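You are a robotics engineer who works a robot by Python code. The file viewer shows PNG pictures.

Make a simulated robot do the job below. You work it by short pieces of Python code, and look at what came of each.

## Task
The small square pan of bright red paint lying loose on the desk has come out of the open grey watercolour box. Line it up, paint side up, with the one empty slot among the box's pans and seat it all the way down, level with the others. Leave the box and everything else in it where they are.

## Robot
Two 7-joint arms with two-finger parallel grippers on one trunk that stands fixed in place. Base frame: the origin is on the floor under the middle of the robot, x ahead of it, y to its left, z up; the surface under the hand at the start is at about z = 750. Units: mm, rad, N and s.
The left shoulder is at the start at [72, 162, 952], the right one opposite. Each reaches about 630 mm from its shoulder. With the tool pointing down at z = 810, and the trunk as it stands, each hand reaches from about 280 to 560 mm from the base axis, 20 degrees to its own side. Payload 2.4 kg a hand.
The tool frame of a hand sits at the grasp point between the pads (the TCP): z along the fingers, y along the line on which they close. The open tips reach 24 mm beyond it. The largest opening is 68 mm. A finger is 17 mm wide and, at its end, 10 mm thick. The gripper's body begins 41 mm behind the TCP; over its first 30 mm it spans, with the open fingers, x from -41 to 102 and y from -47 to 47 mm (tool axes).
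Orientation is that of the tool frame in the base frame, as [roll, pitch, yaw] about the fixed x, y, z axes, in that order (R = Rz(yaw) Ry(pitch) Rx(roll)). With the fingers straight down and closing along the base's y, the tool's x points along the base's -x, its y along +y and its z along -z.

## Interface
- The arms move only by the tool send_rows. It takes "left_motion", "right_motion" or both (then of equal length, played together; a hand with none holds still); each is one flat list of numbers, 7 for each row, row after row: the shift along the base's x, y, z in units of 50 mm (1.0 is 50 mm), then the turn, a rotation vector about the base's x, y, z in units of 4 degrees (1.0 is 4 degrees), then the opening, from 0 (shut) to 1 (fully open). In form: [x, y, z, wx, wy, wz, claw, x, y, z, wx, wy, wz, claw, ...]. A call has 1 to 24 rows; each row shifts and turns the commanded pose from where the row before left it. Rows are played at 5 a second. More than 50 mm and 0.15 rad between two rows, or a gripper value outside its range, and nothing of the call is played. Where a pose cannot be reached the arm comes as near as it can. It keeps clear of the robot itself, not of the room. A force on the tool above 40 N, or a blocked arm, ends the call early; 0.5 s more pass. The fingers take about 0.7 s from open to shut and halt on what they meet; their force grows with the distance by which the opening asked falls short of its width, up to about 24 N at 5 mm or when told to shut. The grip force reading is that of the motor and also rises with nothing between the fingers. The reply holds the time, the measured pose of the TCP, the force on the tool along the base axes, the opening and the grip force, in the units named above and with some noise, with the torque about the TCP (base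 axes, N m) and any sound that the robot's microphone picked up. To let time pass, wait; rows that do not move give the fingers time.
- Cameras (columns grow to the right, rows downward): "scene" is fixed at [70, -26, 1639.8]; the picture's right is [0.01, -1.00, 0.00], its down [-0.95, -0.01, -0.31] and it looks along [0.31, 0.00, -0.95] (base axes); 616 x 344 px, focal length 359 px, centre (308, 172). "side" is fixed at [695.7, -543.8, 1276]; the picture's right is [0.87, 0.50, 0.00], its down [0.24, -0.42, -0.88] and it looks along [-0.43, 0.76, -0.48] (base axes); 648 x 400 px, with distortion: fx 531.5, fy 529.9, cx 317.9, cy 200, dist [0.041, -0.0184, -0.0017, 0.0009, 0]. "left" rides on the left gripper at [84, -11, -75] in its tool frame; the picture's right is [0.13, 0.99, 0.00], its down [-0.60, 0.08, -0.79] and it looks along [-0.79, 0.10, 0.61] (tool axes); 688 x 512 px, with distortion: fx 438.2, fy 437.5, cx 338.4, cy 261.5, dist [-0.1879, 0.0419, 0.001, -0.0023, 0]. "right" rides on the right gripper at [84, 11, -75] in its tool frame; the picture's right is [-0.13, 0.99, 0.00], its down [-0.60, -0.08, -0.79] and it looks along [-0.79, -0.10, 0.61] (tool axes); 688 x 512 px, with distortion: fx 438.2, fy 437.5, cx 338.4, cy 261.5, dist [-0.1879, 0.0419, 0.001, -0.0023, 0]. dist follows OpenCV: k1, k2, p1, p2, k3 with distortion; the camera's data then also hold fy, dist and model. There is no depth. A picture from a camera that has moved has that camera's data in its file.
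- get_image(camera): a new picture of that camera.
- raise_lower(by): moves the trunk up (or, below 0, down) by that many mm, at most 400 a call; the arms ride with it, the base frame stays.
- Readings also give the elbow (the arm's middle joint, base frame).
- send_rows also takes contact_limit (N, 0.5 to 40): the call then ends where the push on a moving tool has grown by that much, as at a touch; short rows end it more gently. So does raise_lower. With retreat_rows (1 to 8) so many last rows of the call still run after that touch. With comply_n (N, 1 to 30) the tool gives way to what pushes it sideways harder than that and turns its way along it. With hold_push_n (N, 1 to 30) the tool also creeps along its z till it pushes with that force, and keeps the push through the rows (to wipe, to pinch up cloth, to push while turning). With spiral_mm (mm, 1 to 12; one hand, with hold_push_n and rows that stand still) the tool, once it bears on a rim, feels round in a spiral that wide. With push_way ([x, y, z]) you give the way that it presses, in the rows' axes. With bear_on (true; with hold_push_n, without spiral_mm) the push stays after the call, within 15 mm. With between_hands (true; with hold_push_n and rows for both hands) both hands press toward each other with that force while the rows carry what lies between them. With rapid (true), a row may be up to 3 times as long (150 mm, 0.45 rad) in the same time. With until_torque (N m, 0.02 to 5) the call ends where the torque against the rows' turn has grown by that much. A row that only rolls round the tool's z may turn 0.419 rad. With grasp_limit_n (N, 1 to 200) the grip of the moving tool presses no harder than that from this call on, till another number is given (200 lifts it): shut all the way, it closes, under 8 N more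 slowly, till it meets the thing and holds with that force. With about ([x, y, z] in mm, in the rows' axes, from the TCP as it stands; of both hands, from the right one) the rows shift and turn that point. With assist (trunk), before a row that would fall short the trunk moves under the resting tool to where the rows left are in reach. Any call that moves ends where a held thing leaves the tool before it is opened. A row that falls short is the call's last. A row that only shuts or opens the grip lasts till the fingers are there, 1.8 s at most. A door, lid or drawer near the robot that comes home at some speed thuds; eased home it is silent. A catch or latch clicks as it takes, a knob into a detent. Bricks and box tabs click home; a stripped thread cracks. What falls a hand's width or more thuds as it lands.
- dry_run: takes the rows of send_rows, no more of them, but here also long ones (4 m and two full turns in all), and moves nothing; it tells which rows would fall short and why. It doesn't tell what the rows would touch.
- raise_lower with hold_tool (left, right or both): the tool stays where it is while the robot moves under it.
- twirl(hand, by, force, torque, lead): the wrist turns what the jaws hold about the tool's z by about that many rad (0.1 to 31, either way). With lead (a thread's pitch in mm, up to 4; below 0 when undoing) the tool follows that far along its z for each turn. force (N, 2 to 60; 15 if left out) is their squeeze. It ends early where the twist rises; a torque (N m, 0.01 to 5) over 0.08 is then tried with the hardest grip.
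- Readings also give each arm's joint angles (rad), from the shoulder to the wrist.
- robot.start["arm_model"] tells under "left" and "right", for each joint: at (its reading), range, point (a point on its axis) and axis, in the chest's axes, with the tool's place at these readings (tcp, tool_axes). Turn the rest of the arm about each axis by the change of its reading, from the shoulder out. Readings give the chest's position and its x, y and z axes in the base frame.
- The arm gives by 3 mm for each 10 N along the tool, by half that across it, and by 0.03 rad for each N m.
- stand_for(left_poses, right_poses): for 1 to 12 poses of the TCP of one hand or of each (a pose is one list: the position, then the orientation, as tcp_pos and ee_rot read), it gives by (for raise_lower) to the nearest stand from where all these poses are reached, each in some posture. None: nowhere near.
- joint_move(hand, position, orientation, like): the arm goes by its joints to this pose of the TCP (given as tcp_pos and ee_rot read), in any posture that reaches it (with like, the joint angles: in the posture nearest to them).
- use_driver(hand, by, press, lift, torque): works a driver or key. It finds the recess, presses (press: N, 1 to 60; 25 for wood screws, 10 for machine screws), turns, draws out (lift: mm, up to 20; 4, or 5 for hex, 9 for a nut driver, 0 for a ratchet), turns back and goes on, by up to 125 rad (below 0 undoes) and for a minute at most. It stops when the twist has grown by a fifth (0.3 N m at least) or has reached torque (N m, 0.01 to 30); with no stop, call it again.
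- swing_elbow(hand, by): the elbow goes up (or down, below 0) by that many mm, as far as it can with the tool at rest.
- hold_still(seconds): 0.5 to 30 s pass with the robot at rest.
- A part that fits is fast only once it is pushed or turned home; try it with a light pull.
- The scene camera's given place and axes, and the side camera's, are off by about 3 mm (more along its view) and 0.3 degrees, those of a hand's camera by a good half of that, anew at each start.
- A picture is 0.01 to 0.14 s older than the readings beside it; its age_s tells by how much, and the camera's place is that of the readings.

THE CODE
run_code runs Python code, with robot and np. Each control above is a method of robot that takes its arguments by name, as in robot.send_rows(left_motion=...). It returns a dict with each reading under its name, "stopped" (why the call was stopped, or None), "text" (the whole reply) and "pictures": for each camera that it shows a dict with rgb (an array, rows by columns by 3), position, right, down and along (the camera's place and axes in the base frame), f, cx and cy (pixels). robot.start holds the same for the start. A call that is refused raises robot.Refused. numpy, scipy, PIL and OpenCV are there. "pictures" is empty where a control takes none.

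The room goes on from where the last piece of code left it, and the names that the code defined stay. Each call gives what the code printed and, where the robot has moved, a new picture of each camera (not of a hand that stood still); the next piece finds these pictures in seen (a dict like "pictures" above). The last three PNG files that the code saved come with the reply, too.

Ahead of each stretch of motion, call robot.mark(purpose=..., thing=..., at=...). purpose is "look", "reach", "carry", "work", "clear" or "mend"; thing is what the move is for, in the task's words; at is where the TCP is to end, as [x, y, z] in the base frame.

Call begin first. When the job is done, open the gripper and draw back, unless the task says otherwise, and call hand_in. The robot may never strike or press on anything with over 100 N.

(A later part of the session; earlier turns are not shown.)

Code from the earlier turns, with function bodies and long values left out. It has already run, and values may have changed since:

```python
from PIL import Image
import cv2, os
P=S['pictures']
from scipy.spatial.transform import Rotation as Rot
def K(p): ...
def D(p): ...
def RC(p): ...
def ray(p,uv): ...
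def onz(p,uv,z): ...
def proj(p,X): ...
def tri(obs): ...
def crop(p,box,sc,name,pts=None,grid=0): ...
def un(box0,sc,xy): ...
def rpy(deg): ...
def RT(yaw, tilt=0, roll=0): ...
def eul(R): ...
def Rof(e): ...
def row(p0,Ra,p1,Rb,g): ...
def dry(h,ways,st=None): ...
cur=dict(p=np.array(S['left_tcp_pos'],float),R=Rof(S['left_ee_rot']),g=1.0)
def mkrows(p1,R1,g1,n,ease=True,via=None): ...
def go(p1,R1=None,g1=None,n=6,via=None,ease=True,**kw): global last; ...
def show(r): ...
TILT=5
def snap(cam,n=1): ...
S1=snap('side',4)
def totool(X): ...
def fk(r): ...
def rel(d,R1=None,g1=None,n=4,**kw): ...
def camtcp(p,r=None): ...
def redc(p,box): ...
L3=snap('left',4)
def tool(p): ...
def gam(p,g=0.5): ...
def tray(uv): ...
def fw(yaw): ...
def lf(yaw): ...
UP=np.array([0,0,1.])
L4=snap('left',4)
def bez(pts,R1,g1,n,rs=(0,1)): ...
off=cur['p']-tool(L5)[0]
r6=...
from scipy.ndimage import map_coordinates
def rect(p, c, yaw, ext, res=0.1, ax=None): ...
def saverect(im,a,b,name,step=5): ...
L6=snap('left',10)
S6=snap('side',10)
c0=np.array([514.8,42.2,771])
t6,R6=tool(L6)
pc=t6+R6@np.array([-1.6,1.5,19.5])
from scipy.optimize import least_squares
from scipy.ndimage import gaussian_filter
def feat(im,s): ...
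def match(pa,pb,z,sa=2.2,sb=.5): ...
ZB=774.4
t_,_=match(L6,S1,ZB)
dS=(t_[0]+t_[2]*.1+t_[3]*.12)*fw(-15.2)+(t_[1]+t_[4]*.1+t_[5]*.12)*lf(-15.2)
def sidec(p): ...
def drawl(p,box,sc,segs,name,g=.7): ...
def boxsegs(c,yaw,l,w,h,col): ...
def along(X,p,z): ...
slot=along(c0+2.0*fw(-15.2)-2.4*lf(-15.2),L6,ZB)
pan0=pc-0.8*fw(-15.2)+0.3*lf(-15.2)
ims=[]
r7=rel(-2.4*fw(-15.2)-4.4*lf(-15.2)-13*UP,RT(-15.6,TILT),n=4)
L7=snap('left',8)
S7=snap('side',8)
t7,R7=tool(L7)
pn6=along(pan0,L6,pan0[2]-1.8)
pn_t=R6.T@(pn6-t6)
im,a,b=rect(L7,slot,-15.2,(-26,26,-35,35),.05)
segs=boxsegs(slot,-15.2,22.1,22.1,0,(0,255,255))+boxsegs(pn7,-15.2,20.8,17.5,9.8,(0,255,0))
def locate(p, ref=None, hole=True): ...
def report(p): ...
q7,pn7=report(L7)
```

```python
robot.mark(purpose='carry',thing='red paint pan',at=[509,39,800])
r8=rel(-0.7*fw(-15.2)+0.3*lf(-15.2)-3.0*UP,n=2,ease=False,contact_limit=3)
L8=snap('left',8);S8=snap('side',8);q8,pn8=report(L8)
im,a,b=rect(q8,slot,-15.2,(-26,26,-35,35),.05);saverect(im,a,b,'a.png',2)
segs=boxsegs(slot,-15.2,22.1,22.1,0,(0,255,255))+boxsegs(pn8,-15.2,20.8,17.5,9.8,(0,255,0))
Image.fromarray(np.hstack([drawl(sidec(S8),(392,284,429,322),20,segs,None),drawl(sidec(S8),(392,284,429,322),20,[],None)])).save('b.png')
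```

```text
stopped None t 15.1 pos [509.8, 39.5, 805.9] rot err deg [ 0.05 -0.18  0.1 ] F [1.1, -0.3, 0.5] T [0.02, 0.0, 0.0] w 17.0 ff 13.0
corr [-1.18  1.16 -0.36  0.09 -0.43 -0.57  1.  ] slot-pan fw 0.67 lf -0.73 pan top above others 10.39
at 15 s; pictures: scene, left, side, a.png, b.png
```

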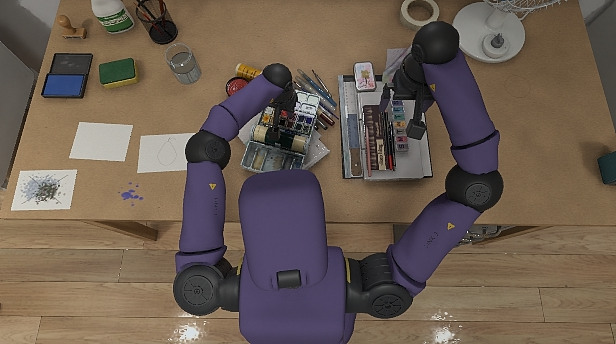

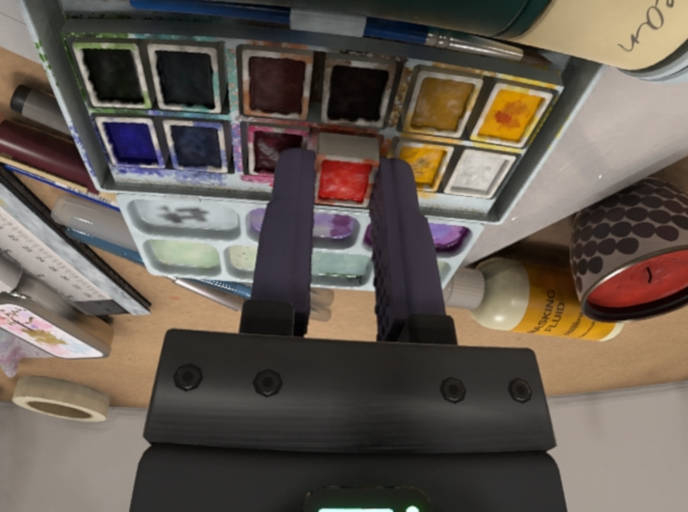

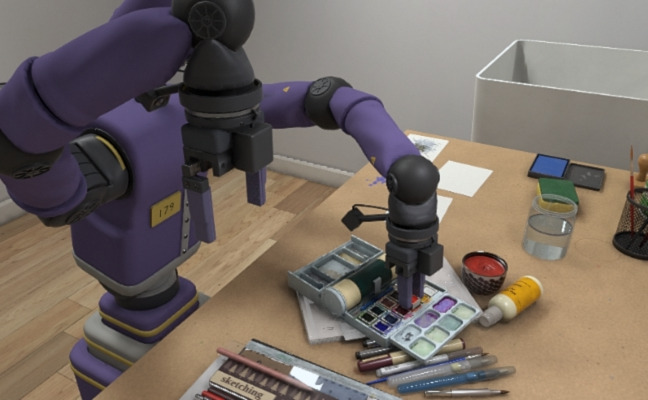

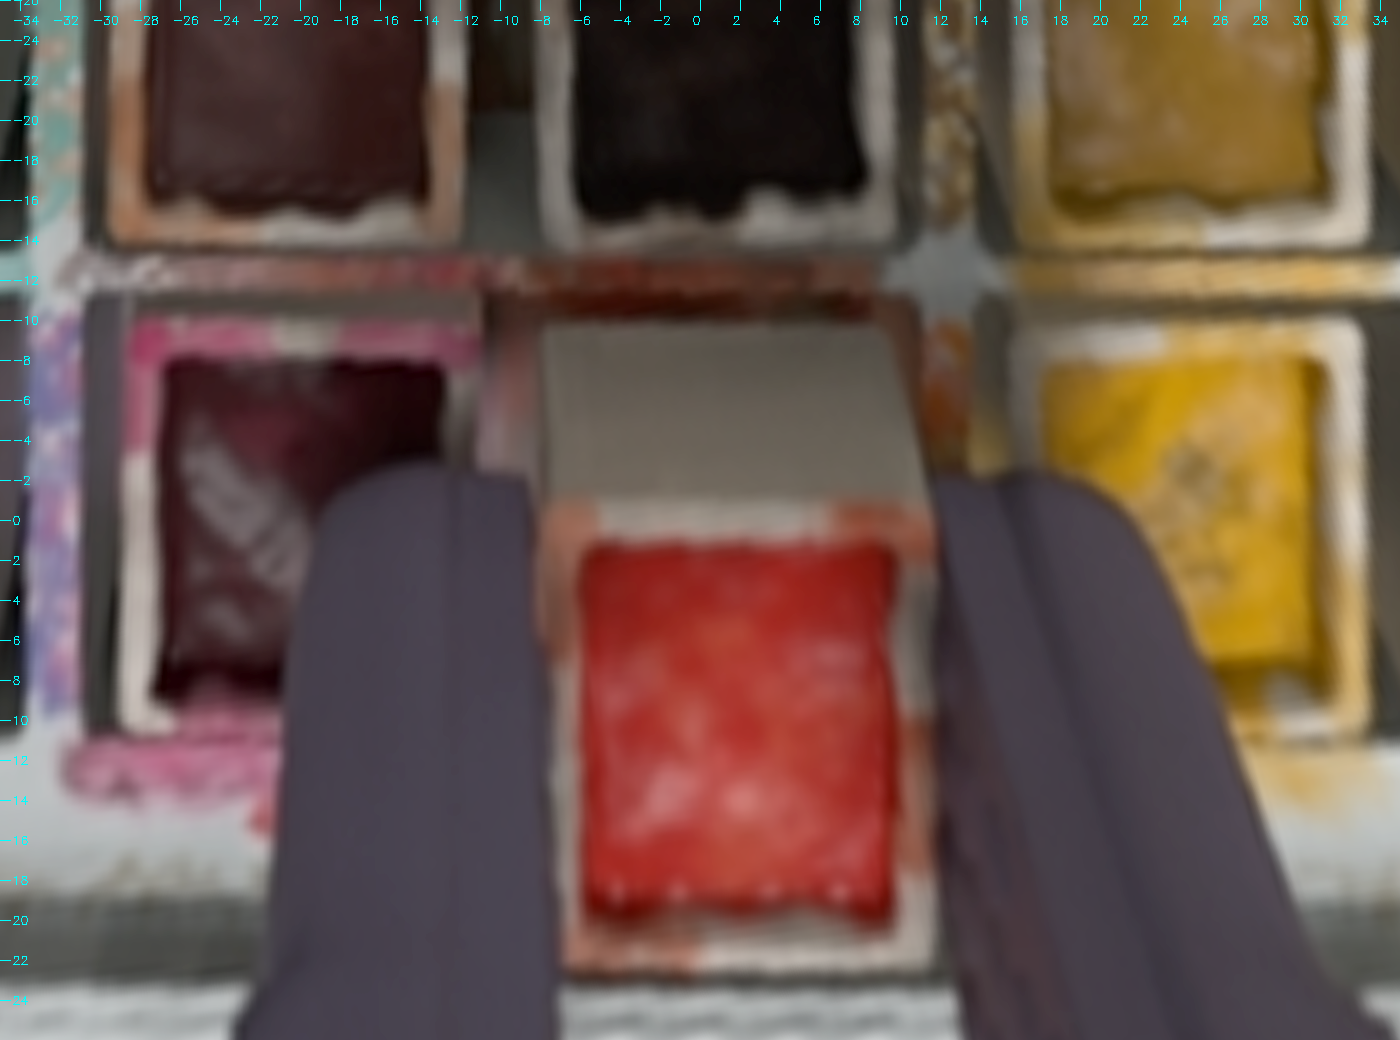

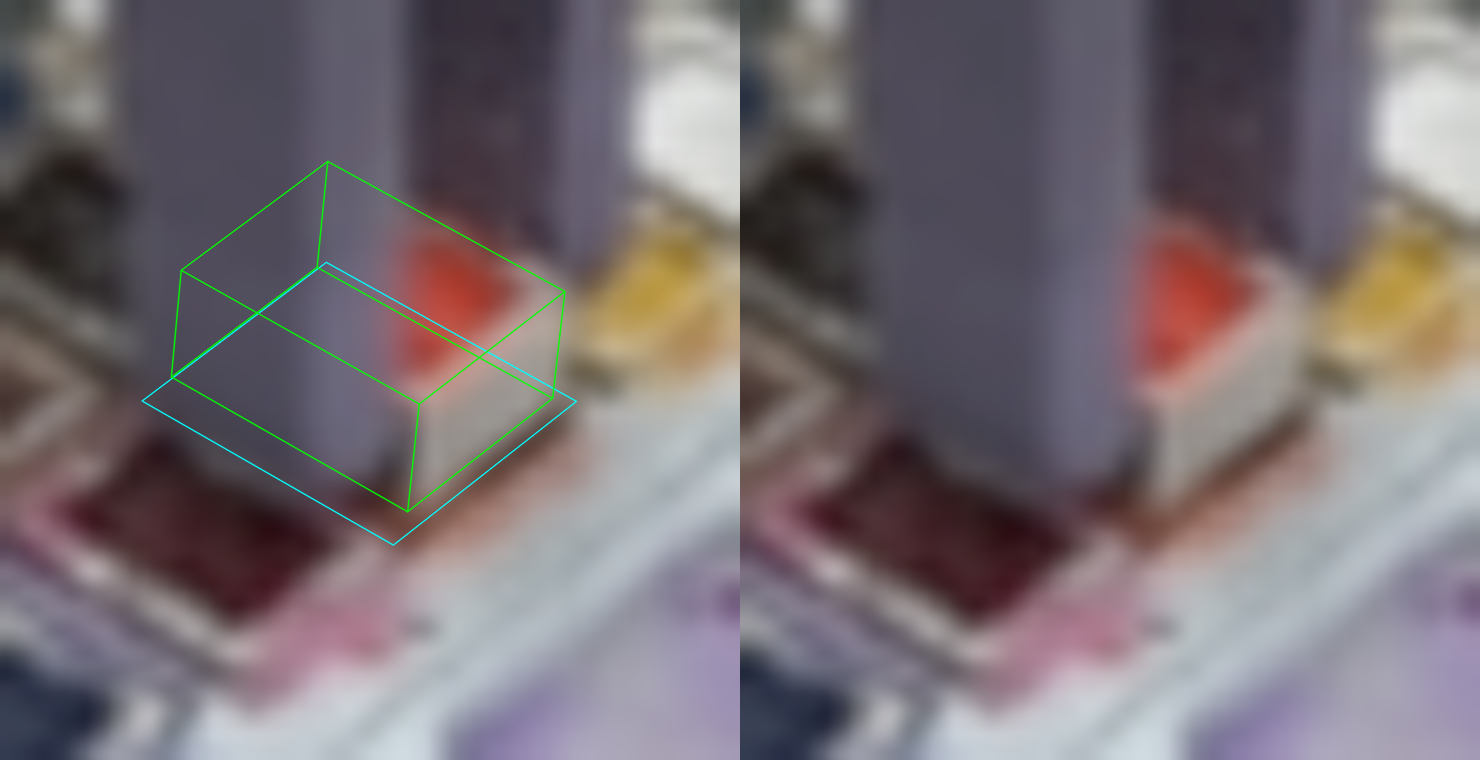

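```python
robot.mark(purpose='carry',thing='red paint pan',at=[510,39,801])
d0=0.35*fw(-15.2)-0.2*lf(-15.2)
steps=[d0-0.6*UP]+[-1.0*UP]*4
rows=[]
for s in steps: rows+=list(s/50)+[0,0,0,0]
r9=last=robot.send_rows(left_motion=[float(x) for x in rows],contact_limit=3);cur['p']=cur['p']+sum(steps);show(r9);print(r9['text'][:300])
L9=snap('left',8);S9=snap('side',8);q9,pn9=report(L9)
im,a,b=rect(q9,slot,-15.2,(-26,26,-35,35),.05);saverect(im,a,b,'a.png',2)
segs=boxsegs(slot,-15.2,22.1,22.1,0,(0,255,255))+boxsegs(pn9,-15.2,20.8,17.5,9.8,(0,255,0))
Image.fromarray(np.hstack([drawl(sidec(S9),(392,284,429,322),20,segs,None),drawl(sidec(S9),(392,284,429,322),20,[],None)])).save('b.png')
```

```text
stopped None t 16.6 pos [511.6, 40.4, 800.6] rot err deg [-0.07 -0.14  0.09] F [-0.2, 0.0, 1.1] T [0.01, 0.01, -0.03] w 17.0 ff 13.4
time_s: 16.6
left_tcp_pos: [511.6, 40.4, 800.6]
left_ee_rot: [-3.141, 0.09, 2.871]
left_contact_force: [-0.2, 0.0, 1.1]
left_wrist_torque: [0.01, 0.01, -0.03]
left_gripper_width: 17.0
left_finger_force: 13.4
left_joint angles: [2.084, 0.098, -2.155, 0.93, -1.028, 1.251, -2.73]
left_elbow: [305.2, 16
corr [-0.97  1.1  -1.    0.04 -0.48 -0.33  1.  ] slot-pan fw 0.28 lf -0.70 pan top above others 5.92
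at 17 s; pictures: scene, left, side, a.png, b.png
```

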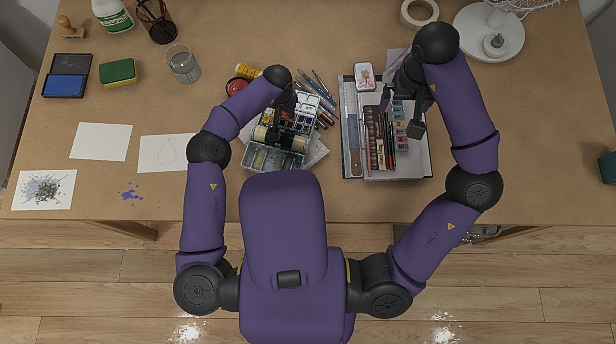

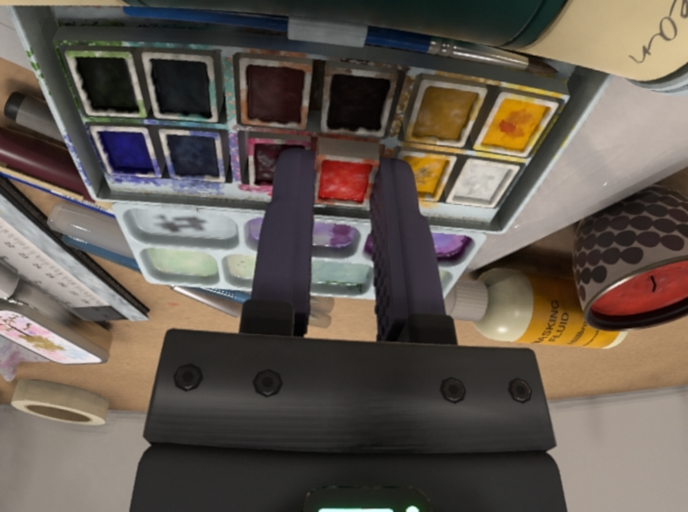

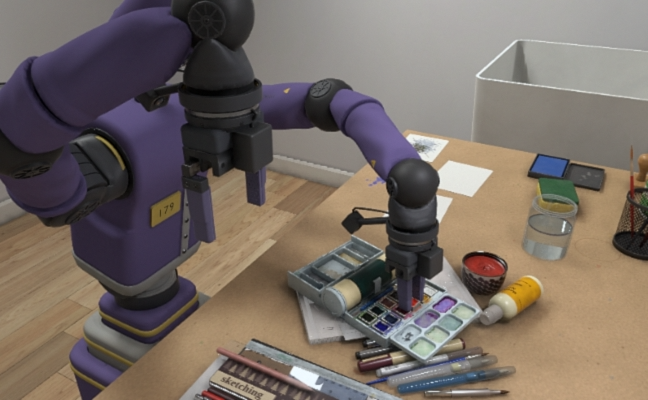

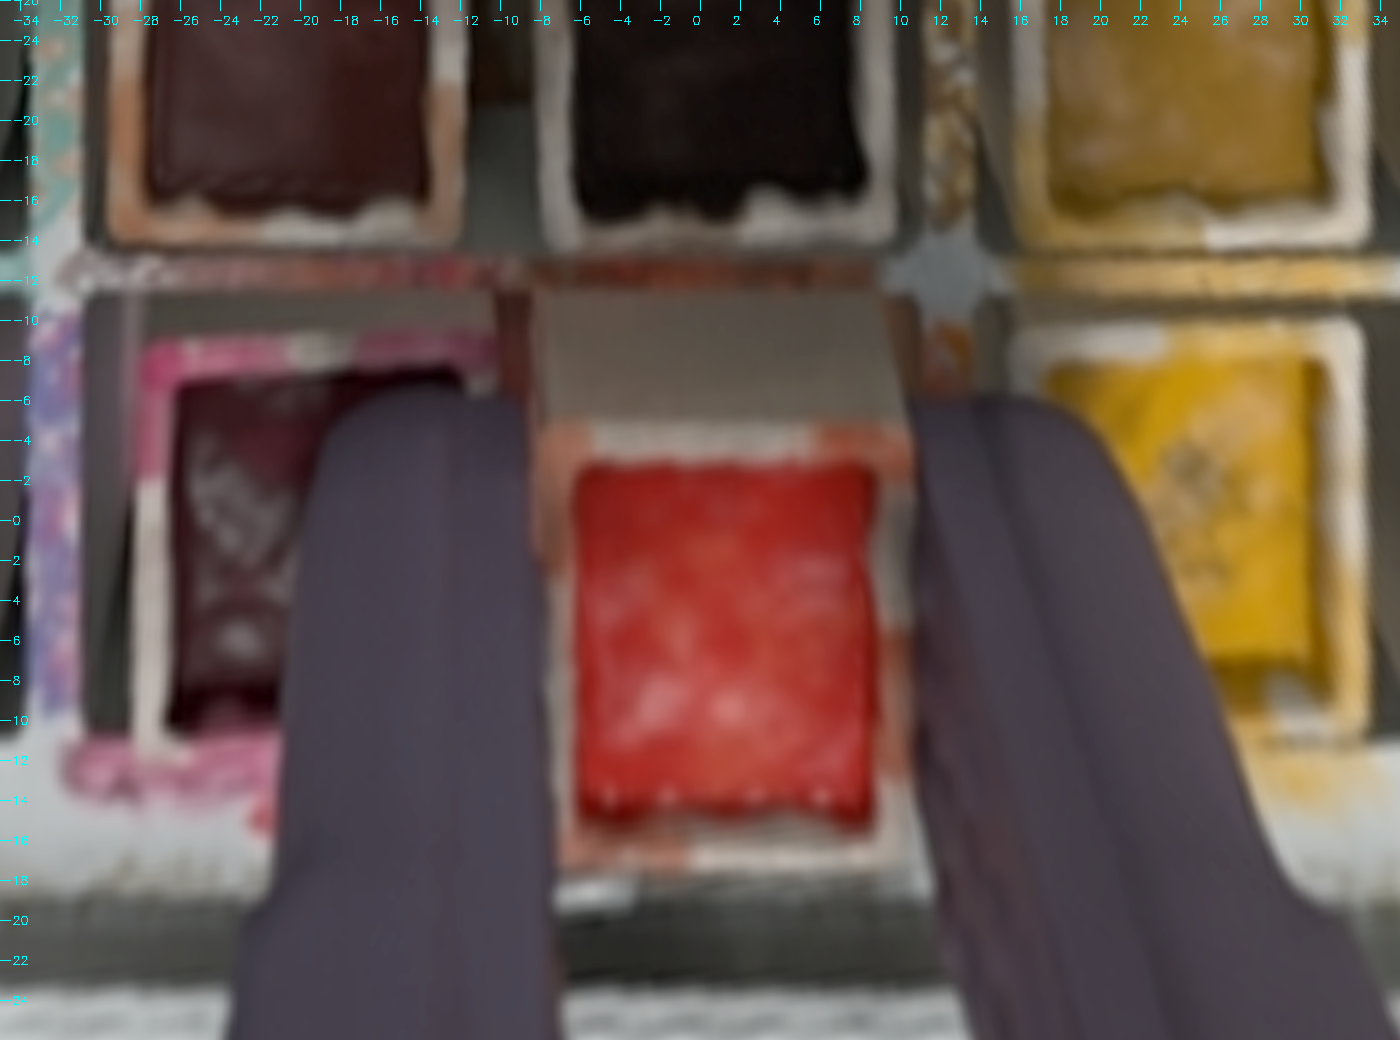

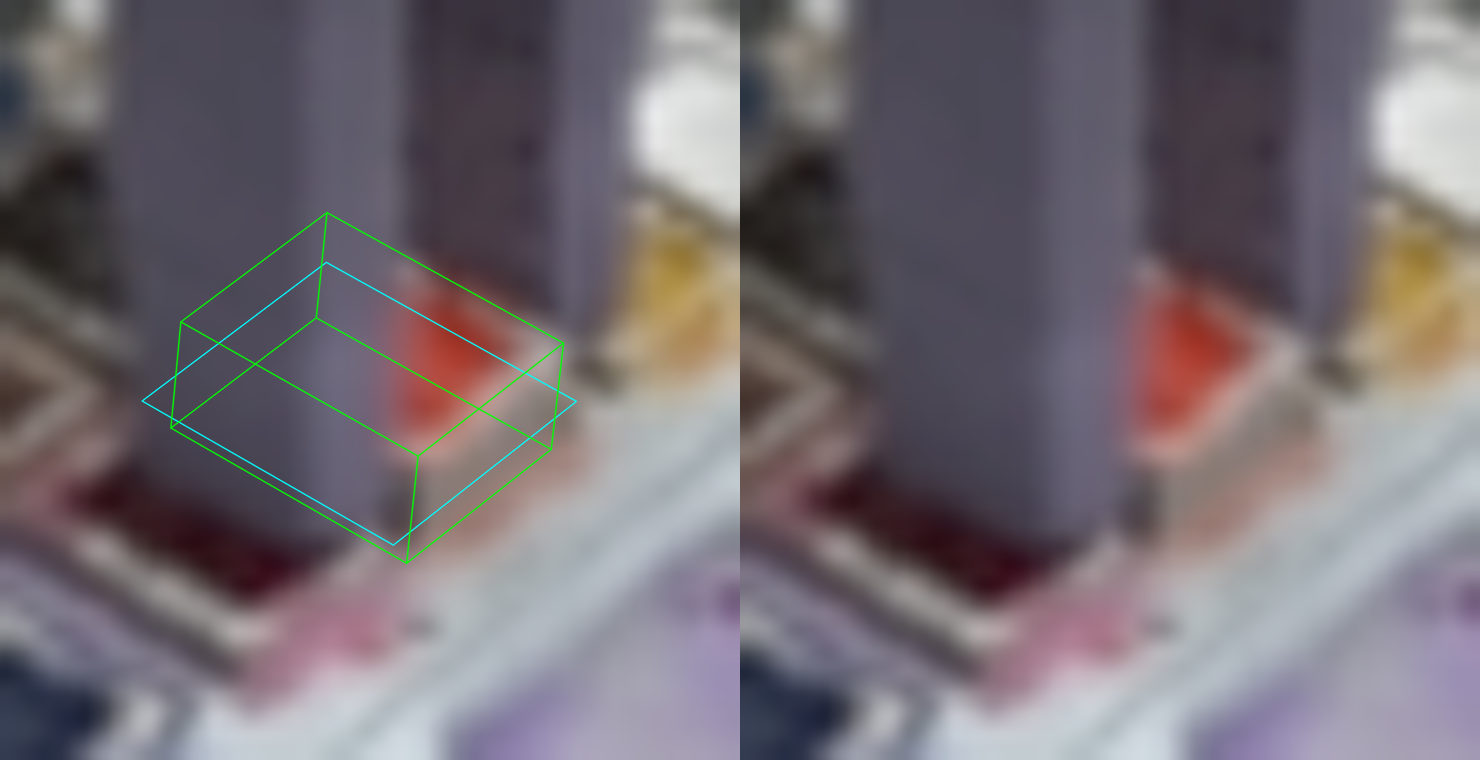

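```python
robot.mark(purpose='clear',thing='red paint pan',at=[510,39,812])
g=23.5/68
steps=[(0.7*UP,0.),(0*UP,g),(0*UP,g),(1.5*UP,g),(4*UP,g),(4*UP,g)]
rows=[]
for s,gg in steps: rows+=list(s/50)+[0,0,0,gg]
r10=last=robot.send_rows(left_motion=[float(x) for x in rows]);cur['p']=cur['p']+sum(s for s,_ in steps);cur['g']=g;show(r10);print(r10['text'][-400:])
L10=snap('left',8);S10=snap('side',8);q10,pn10=report(L10)
im,a,b=rect(q10,slot,-15.2,(-26,26,-35,35),.05);saverect(im,a,b,'a.png',2)
crop(gam(S10,.7),(385,280,435,325),20,'b.png')
```

```text
stopped None t 18.8 pos [510.2, 39.4, 810.4] rot err deg [ 0.12  0.1  -0.01] F [0.6, -0.4, -0.3] T [0.01, -0.02, -0.04] w 23.9 ff 0.0
2, -0.03]
right_gripper_width: 68.2
right_finger_force: 0.0
right_joint angles: [2.611, 0.628, -1.874, 1.138, -1.047, 2.021, -2.611]
right_elbow: [220.0, -280.5, 1096.9]
left joints allow a turn about the tool's z of: [0.175, -5.76]
trunk travel left (down, up): [-168.0, 681.0]
chest position: [59.1, -0.2, 952.8]
chest axes: [[0.9756, 0.0002, -0.2196], [0.0, 1.0, 0.0011], [0.2196, -0.001, 0.9756]]
corr [-0.15  0.42 -1.67  0.08  0.13  0.04  1.  ] slot-pan fw 0.71 lf 0.32 pan top above others 15.69
at 19 s; pictures: scene, left, side, a.png, b.png
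```

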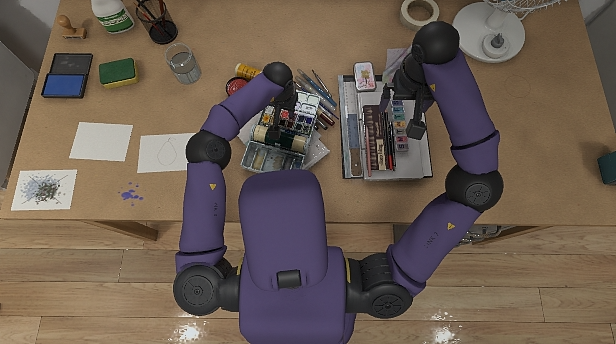

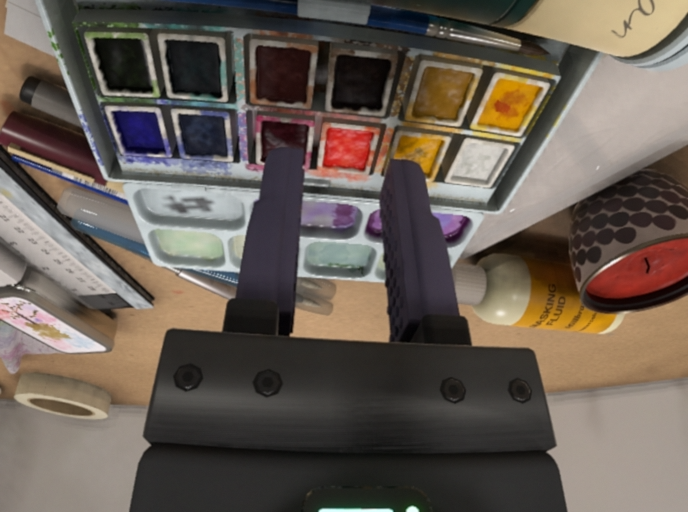

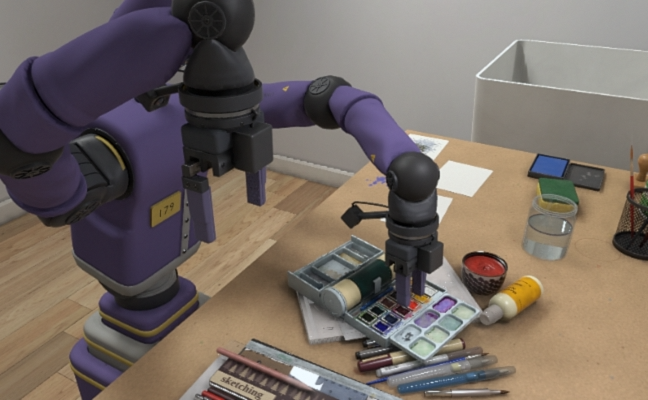

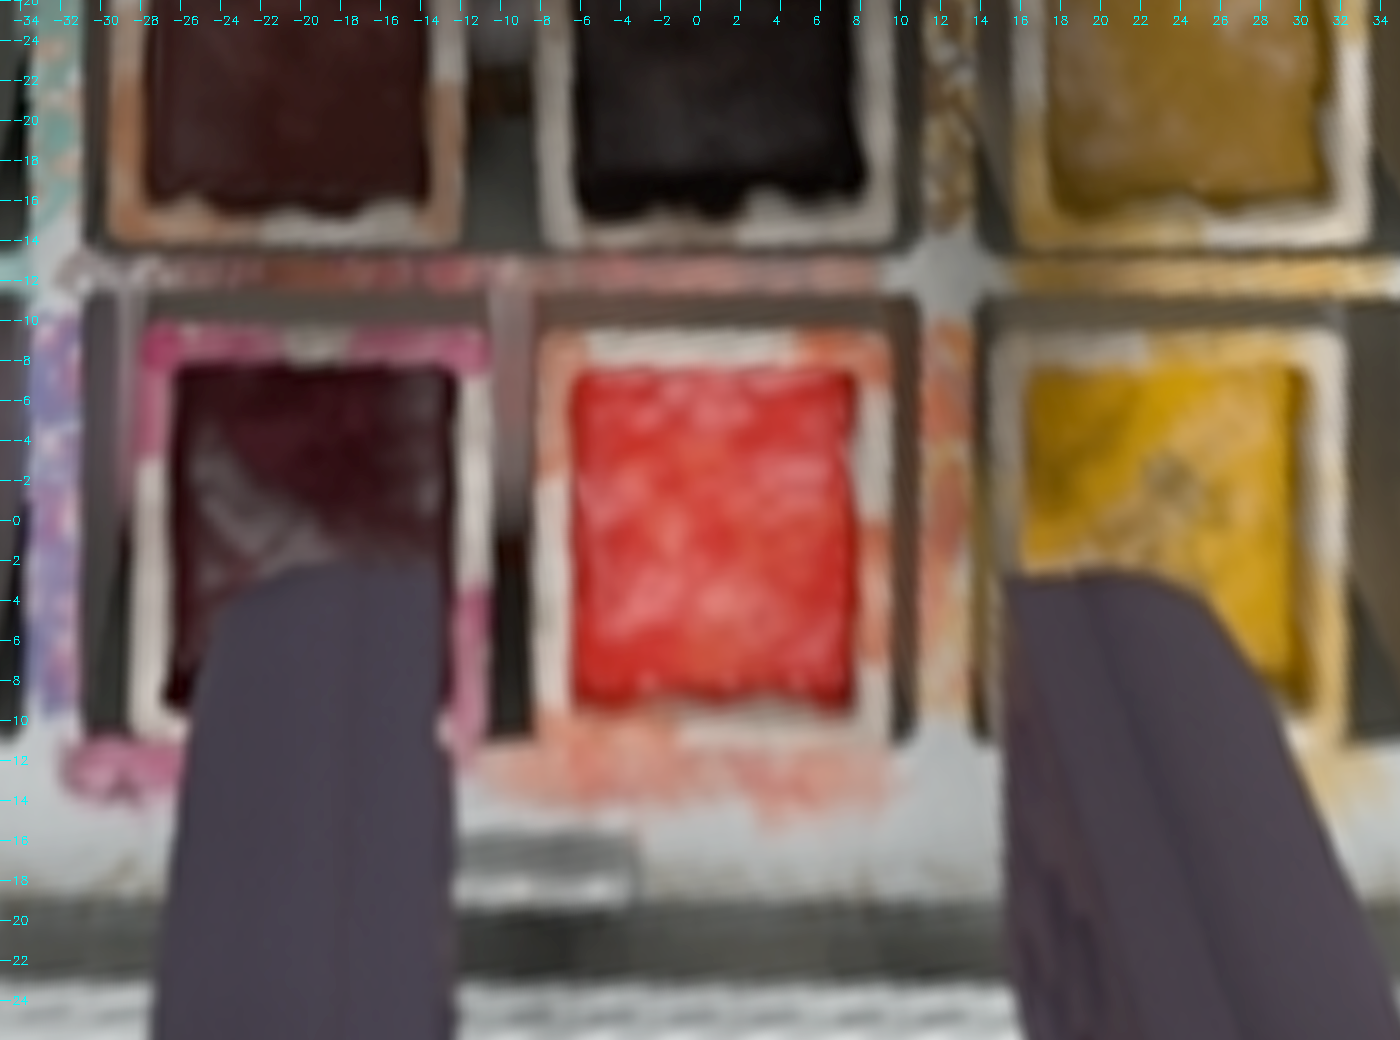

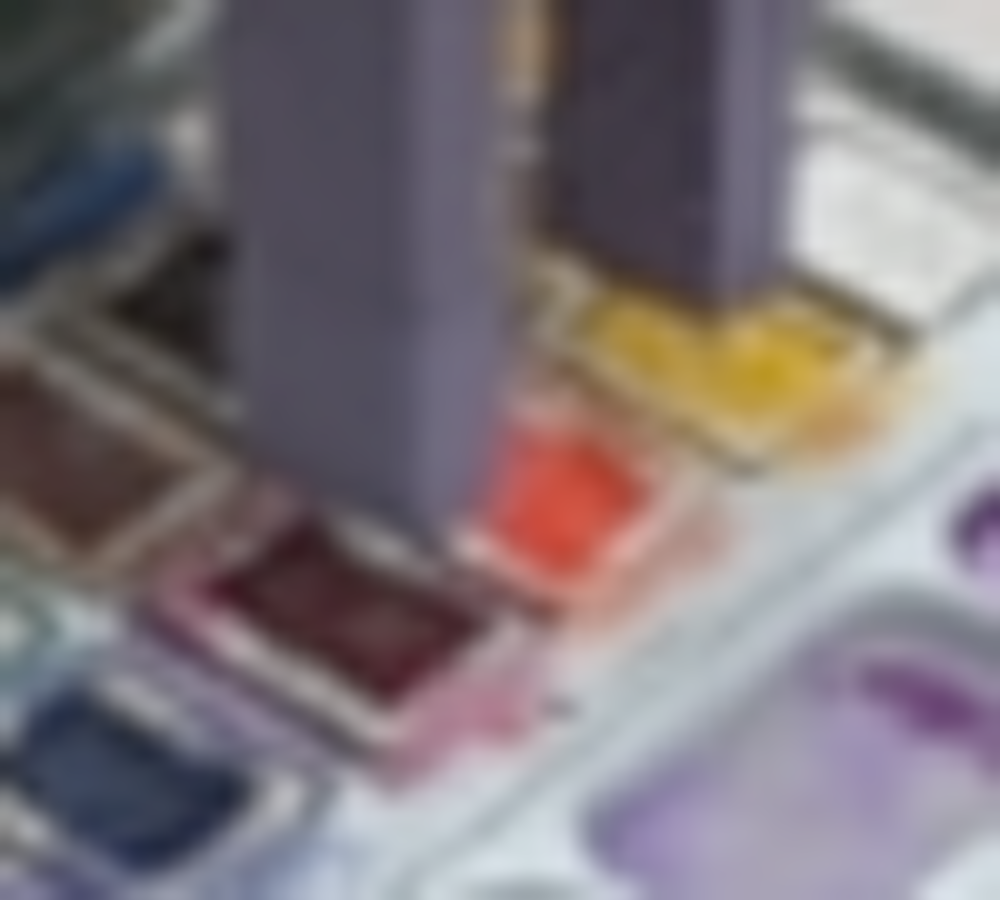

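```python
R10=snap('right',16);S10=snap('side',16)
def reg(p):
    t_,e=match(L6,p,ZB);d=(t_[0]+t_[2]*.1+t_[3]*.12)*fw(-15.2)+(t_[1]+t_[4]*.1+t_[5]*.12)*lf(-15.2)
    q=dict(p);q['position']=np.array(p['position'])-d;print(t_,e);return q
qr0,qr=reg(P['right']),reg(R10)
ims=[rect(p,slot,-15.2,(-16,16,-36,58),.07)[0] for p in [qr0,qr,q10]]
_,a,b=rect(qr,slot,-15.2,(-16,16,-36,58),.07)
saverect(np.vstack(ims),a,b,'a.png',2)
ims=[rect(p,slot,-15.2,(-16,16,-36,58),.07)[0] for p in [sidec(S1),sidec(S10),L6]]
saverect(np.vstack(ims),a,b,'b.png',2)
```

```text
[-0.18 -1.01  0.11  0.02 -0.15 -0.14  0.69] 0.62
[-1.38 -2.36  0.07  0.13 -0.61 -0.62  0.65] 0.67
at 19 s; pictures: a.png, b.png
```

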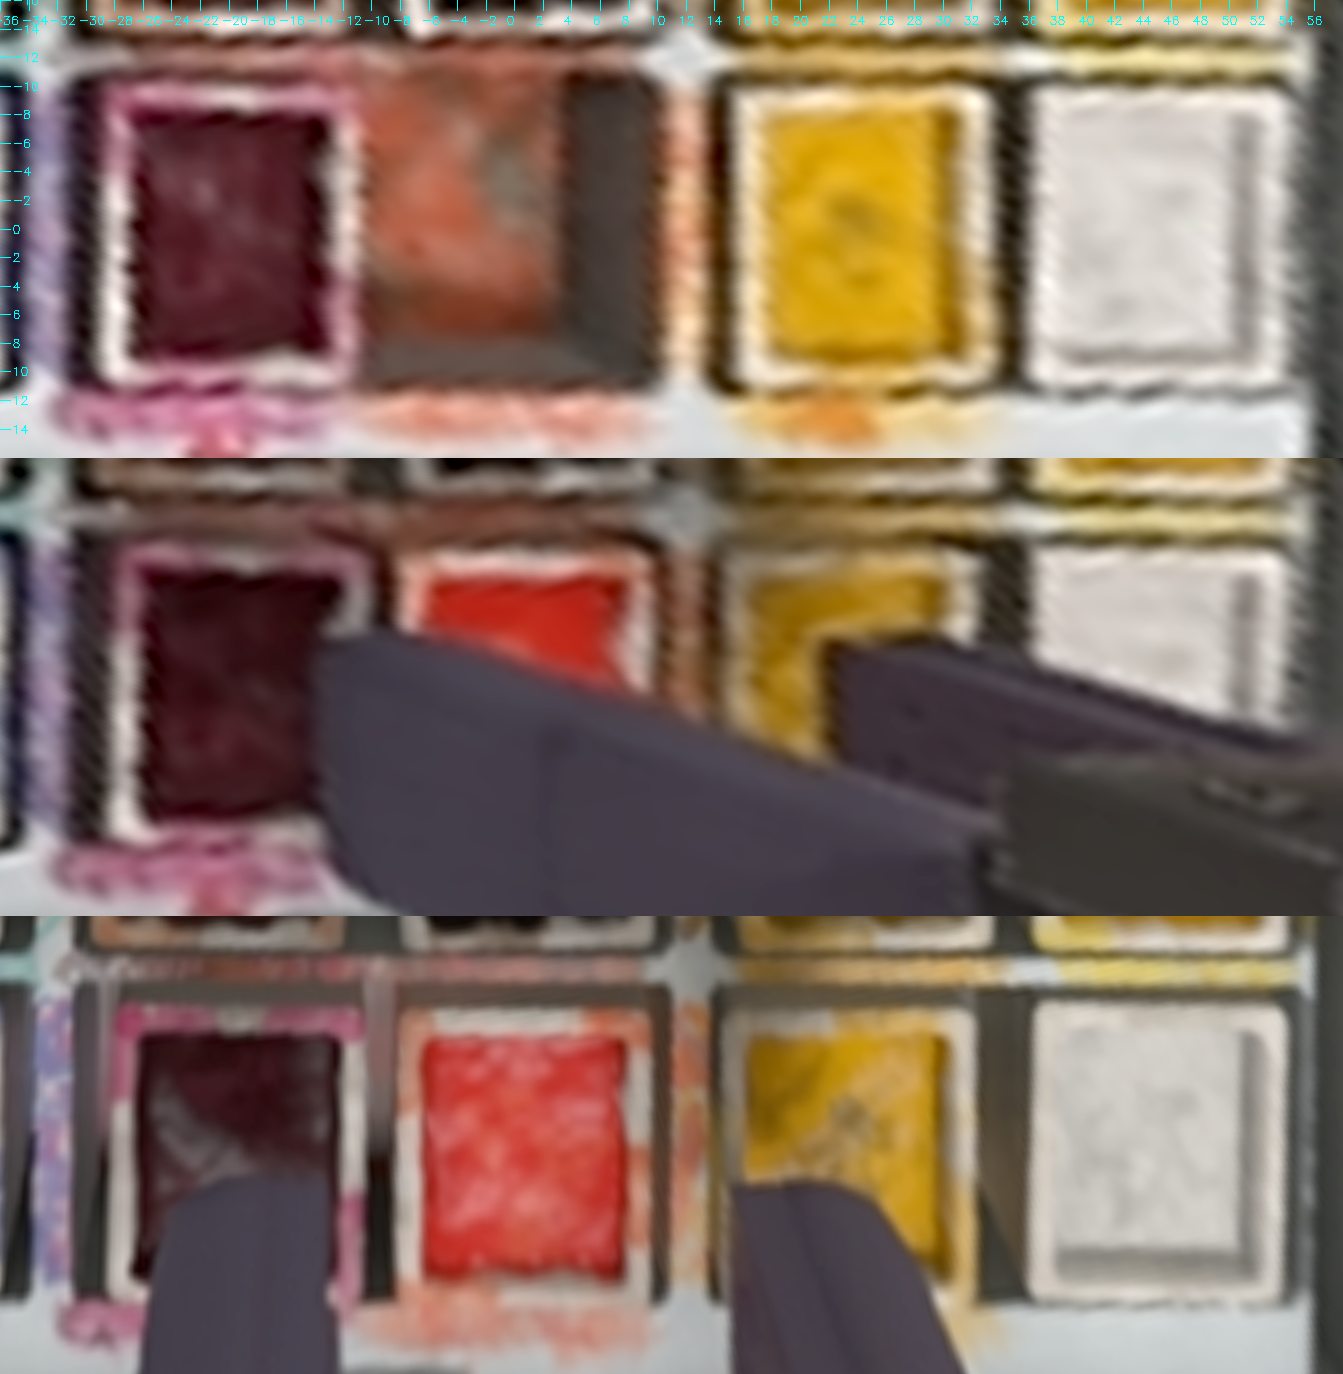

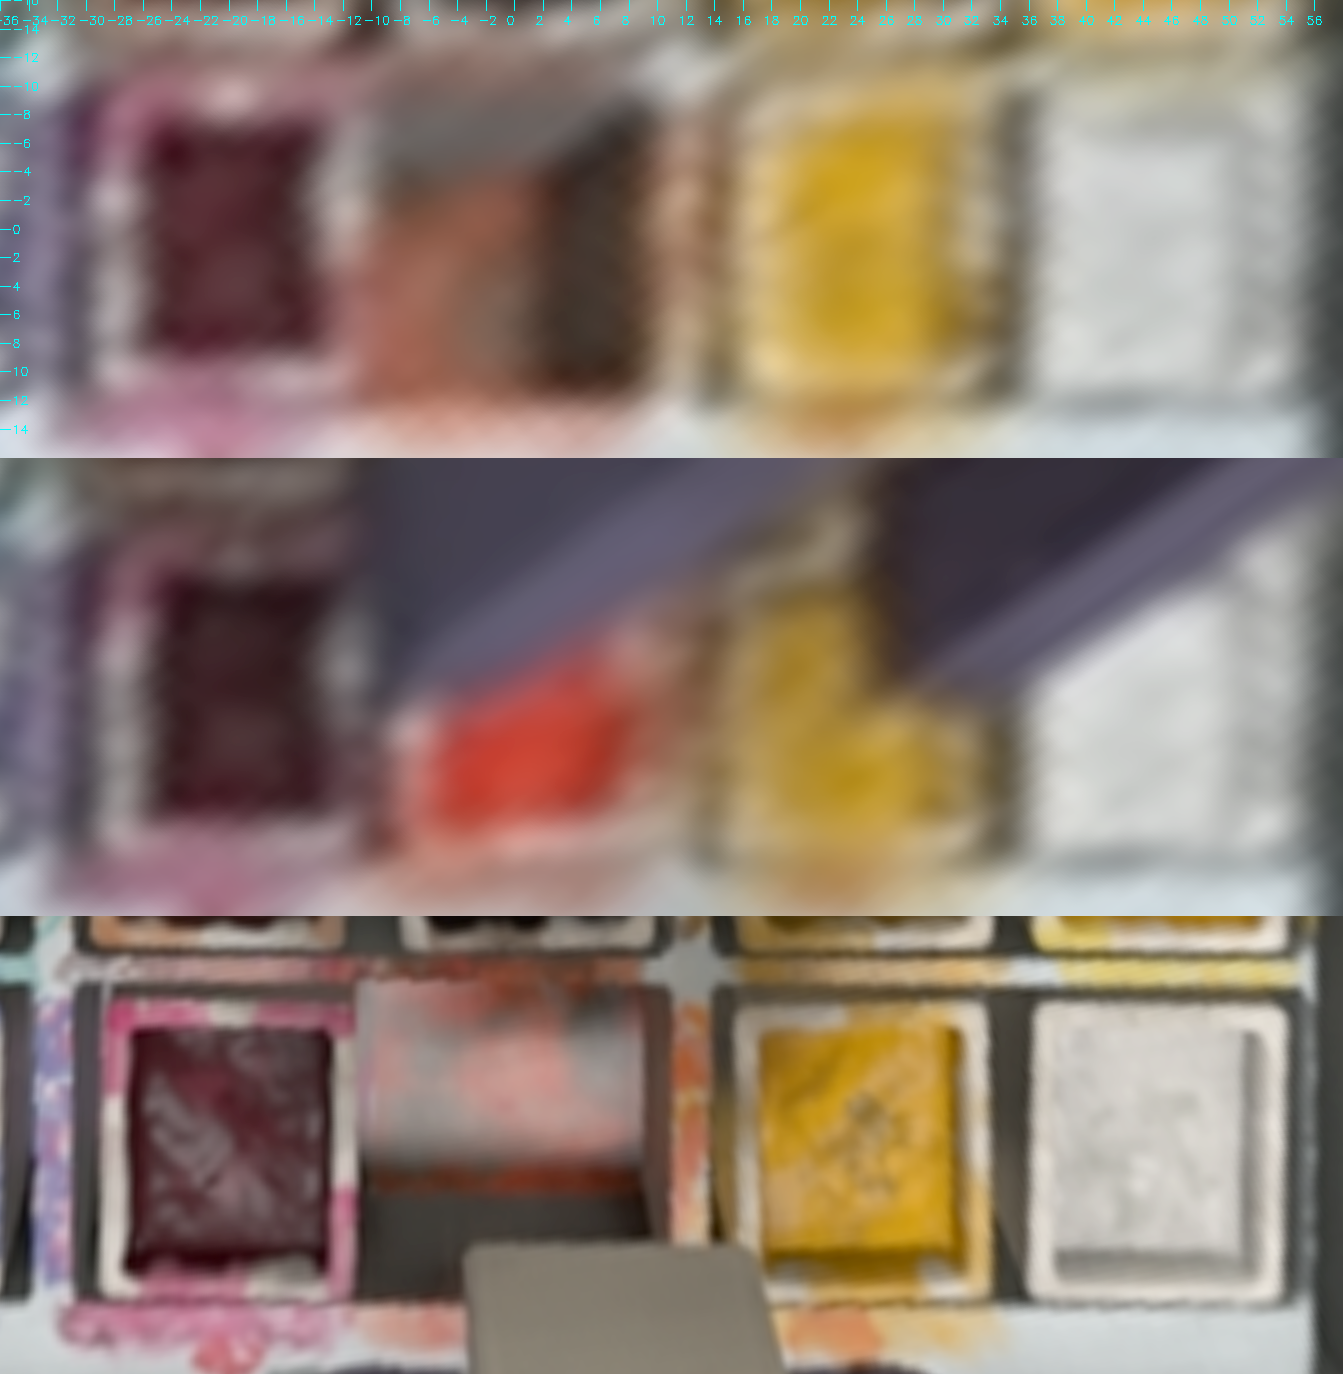

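```python
tgt=np.array([455,95,915.])+off
rows,path=bez([cur['p']+[-4,2,60],tgt],RT(-10,TILT),1.0,8)
d=robot.dry_run(left_motion=rows);print(d['text'])
if 'every row' in d['text']:
    robot.mark(purpose='clear',thing='watercolour box',at=[455,95,915])
    r11=last=robot.send_rows(left_motion=rows);cur.update(p=tgt,R=RT(-10,TILT),g=1.);show(r11)
    L11=snap('left',8);R11=snap('right',12);S11=snap('side',12)
    ims=[rect(reg(p),slot,-15.2,(-16,16,-56,58),.08)[0] for p in [L11,R11,S11]]
    _,a,b=rect(L11,slot,-15.2,(-16,16,-56,58),.08)
    saverect(np.vstack(ims),a,b,'a.png',4)
    crop(S11,(345,265,445,345),11,'b.png')
    d=np.abs(S11['rgb'].astype(int)-P['side']['rgb'].astype(int)).max(2)
    Image.fromarray(np.clip(d*4,0,255).astype(np.uint8)).resize((1296,800)).save('c.png')
```

```text
every row is in reach
stopped None t 20.9 pos [457.3, 95.7, 913.4] rot err deg [-0.19 -0.24 -0.3 ] F [-0.5, 0.7, -0.6] T [0.0, 0.02, -0.03] w 65.4 ff 0.0
[ 1.57 -0.53  0.47  0.17  0.18 -0.15  0.81] 0.47
[-1.28 -2.41  0.27  0.45 -0.56 -0.66  0.68] 0.64
[-1.81  3.86  1.33  0.48 -0.92 -0.33  0.6 ] 0.7
at 21 s; pictures: scene, left, side, a.png, b.png, c.png
```

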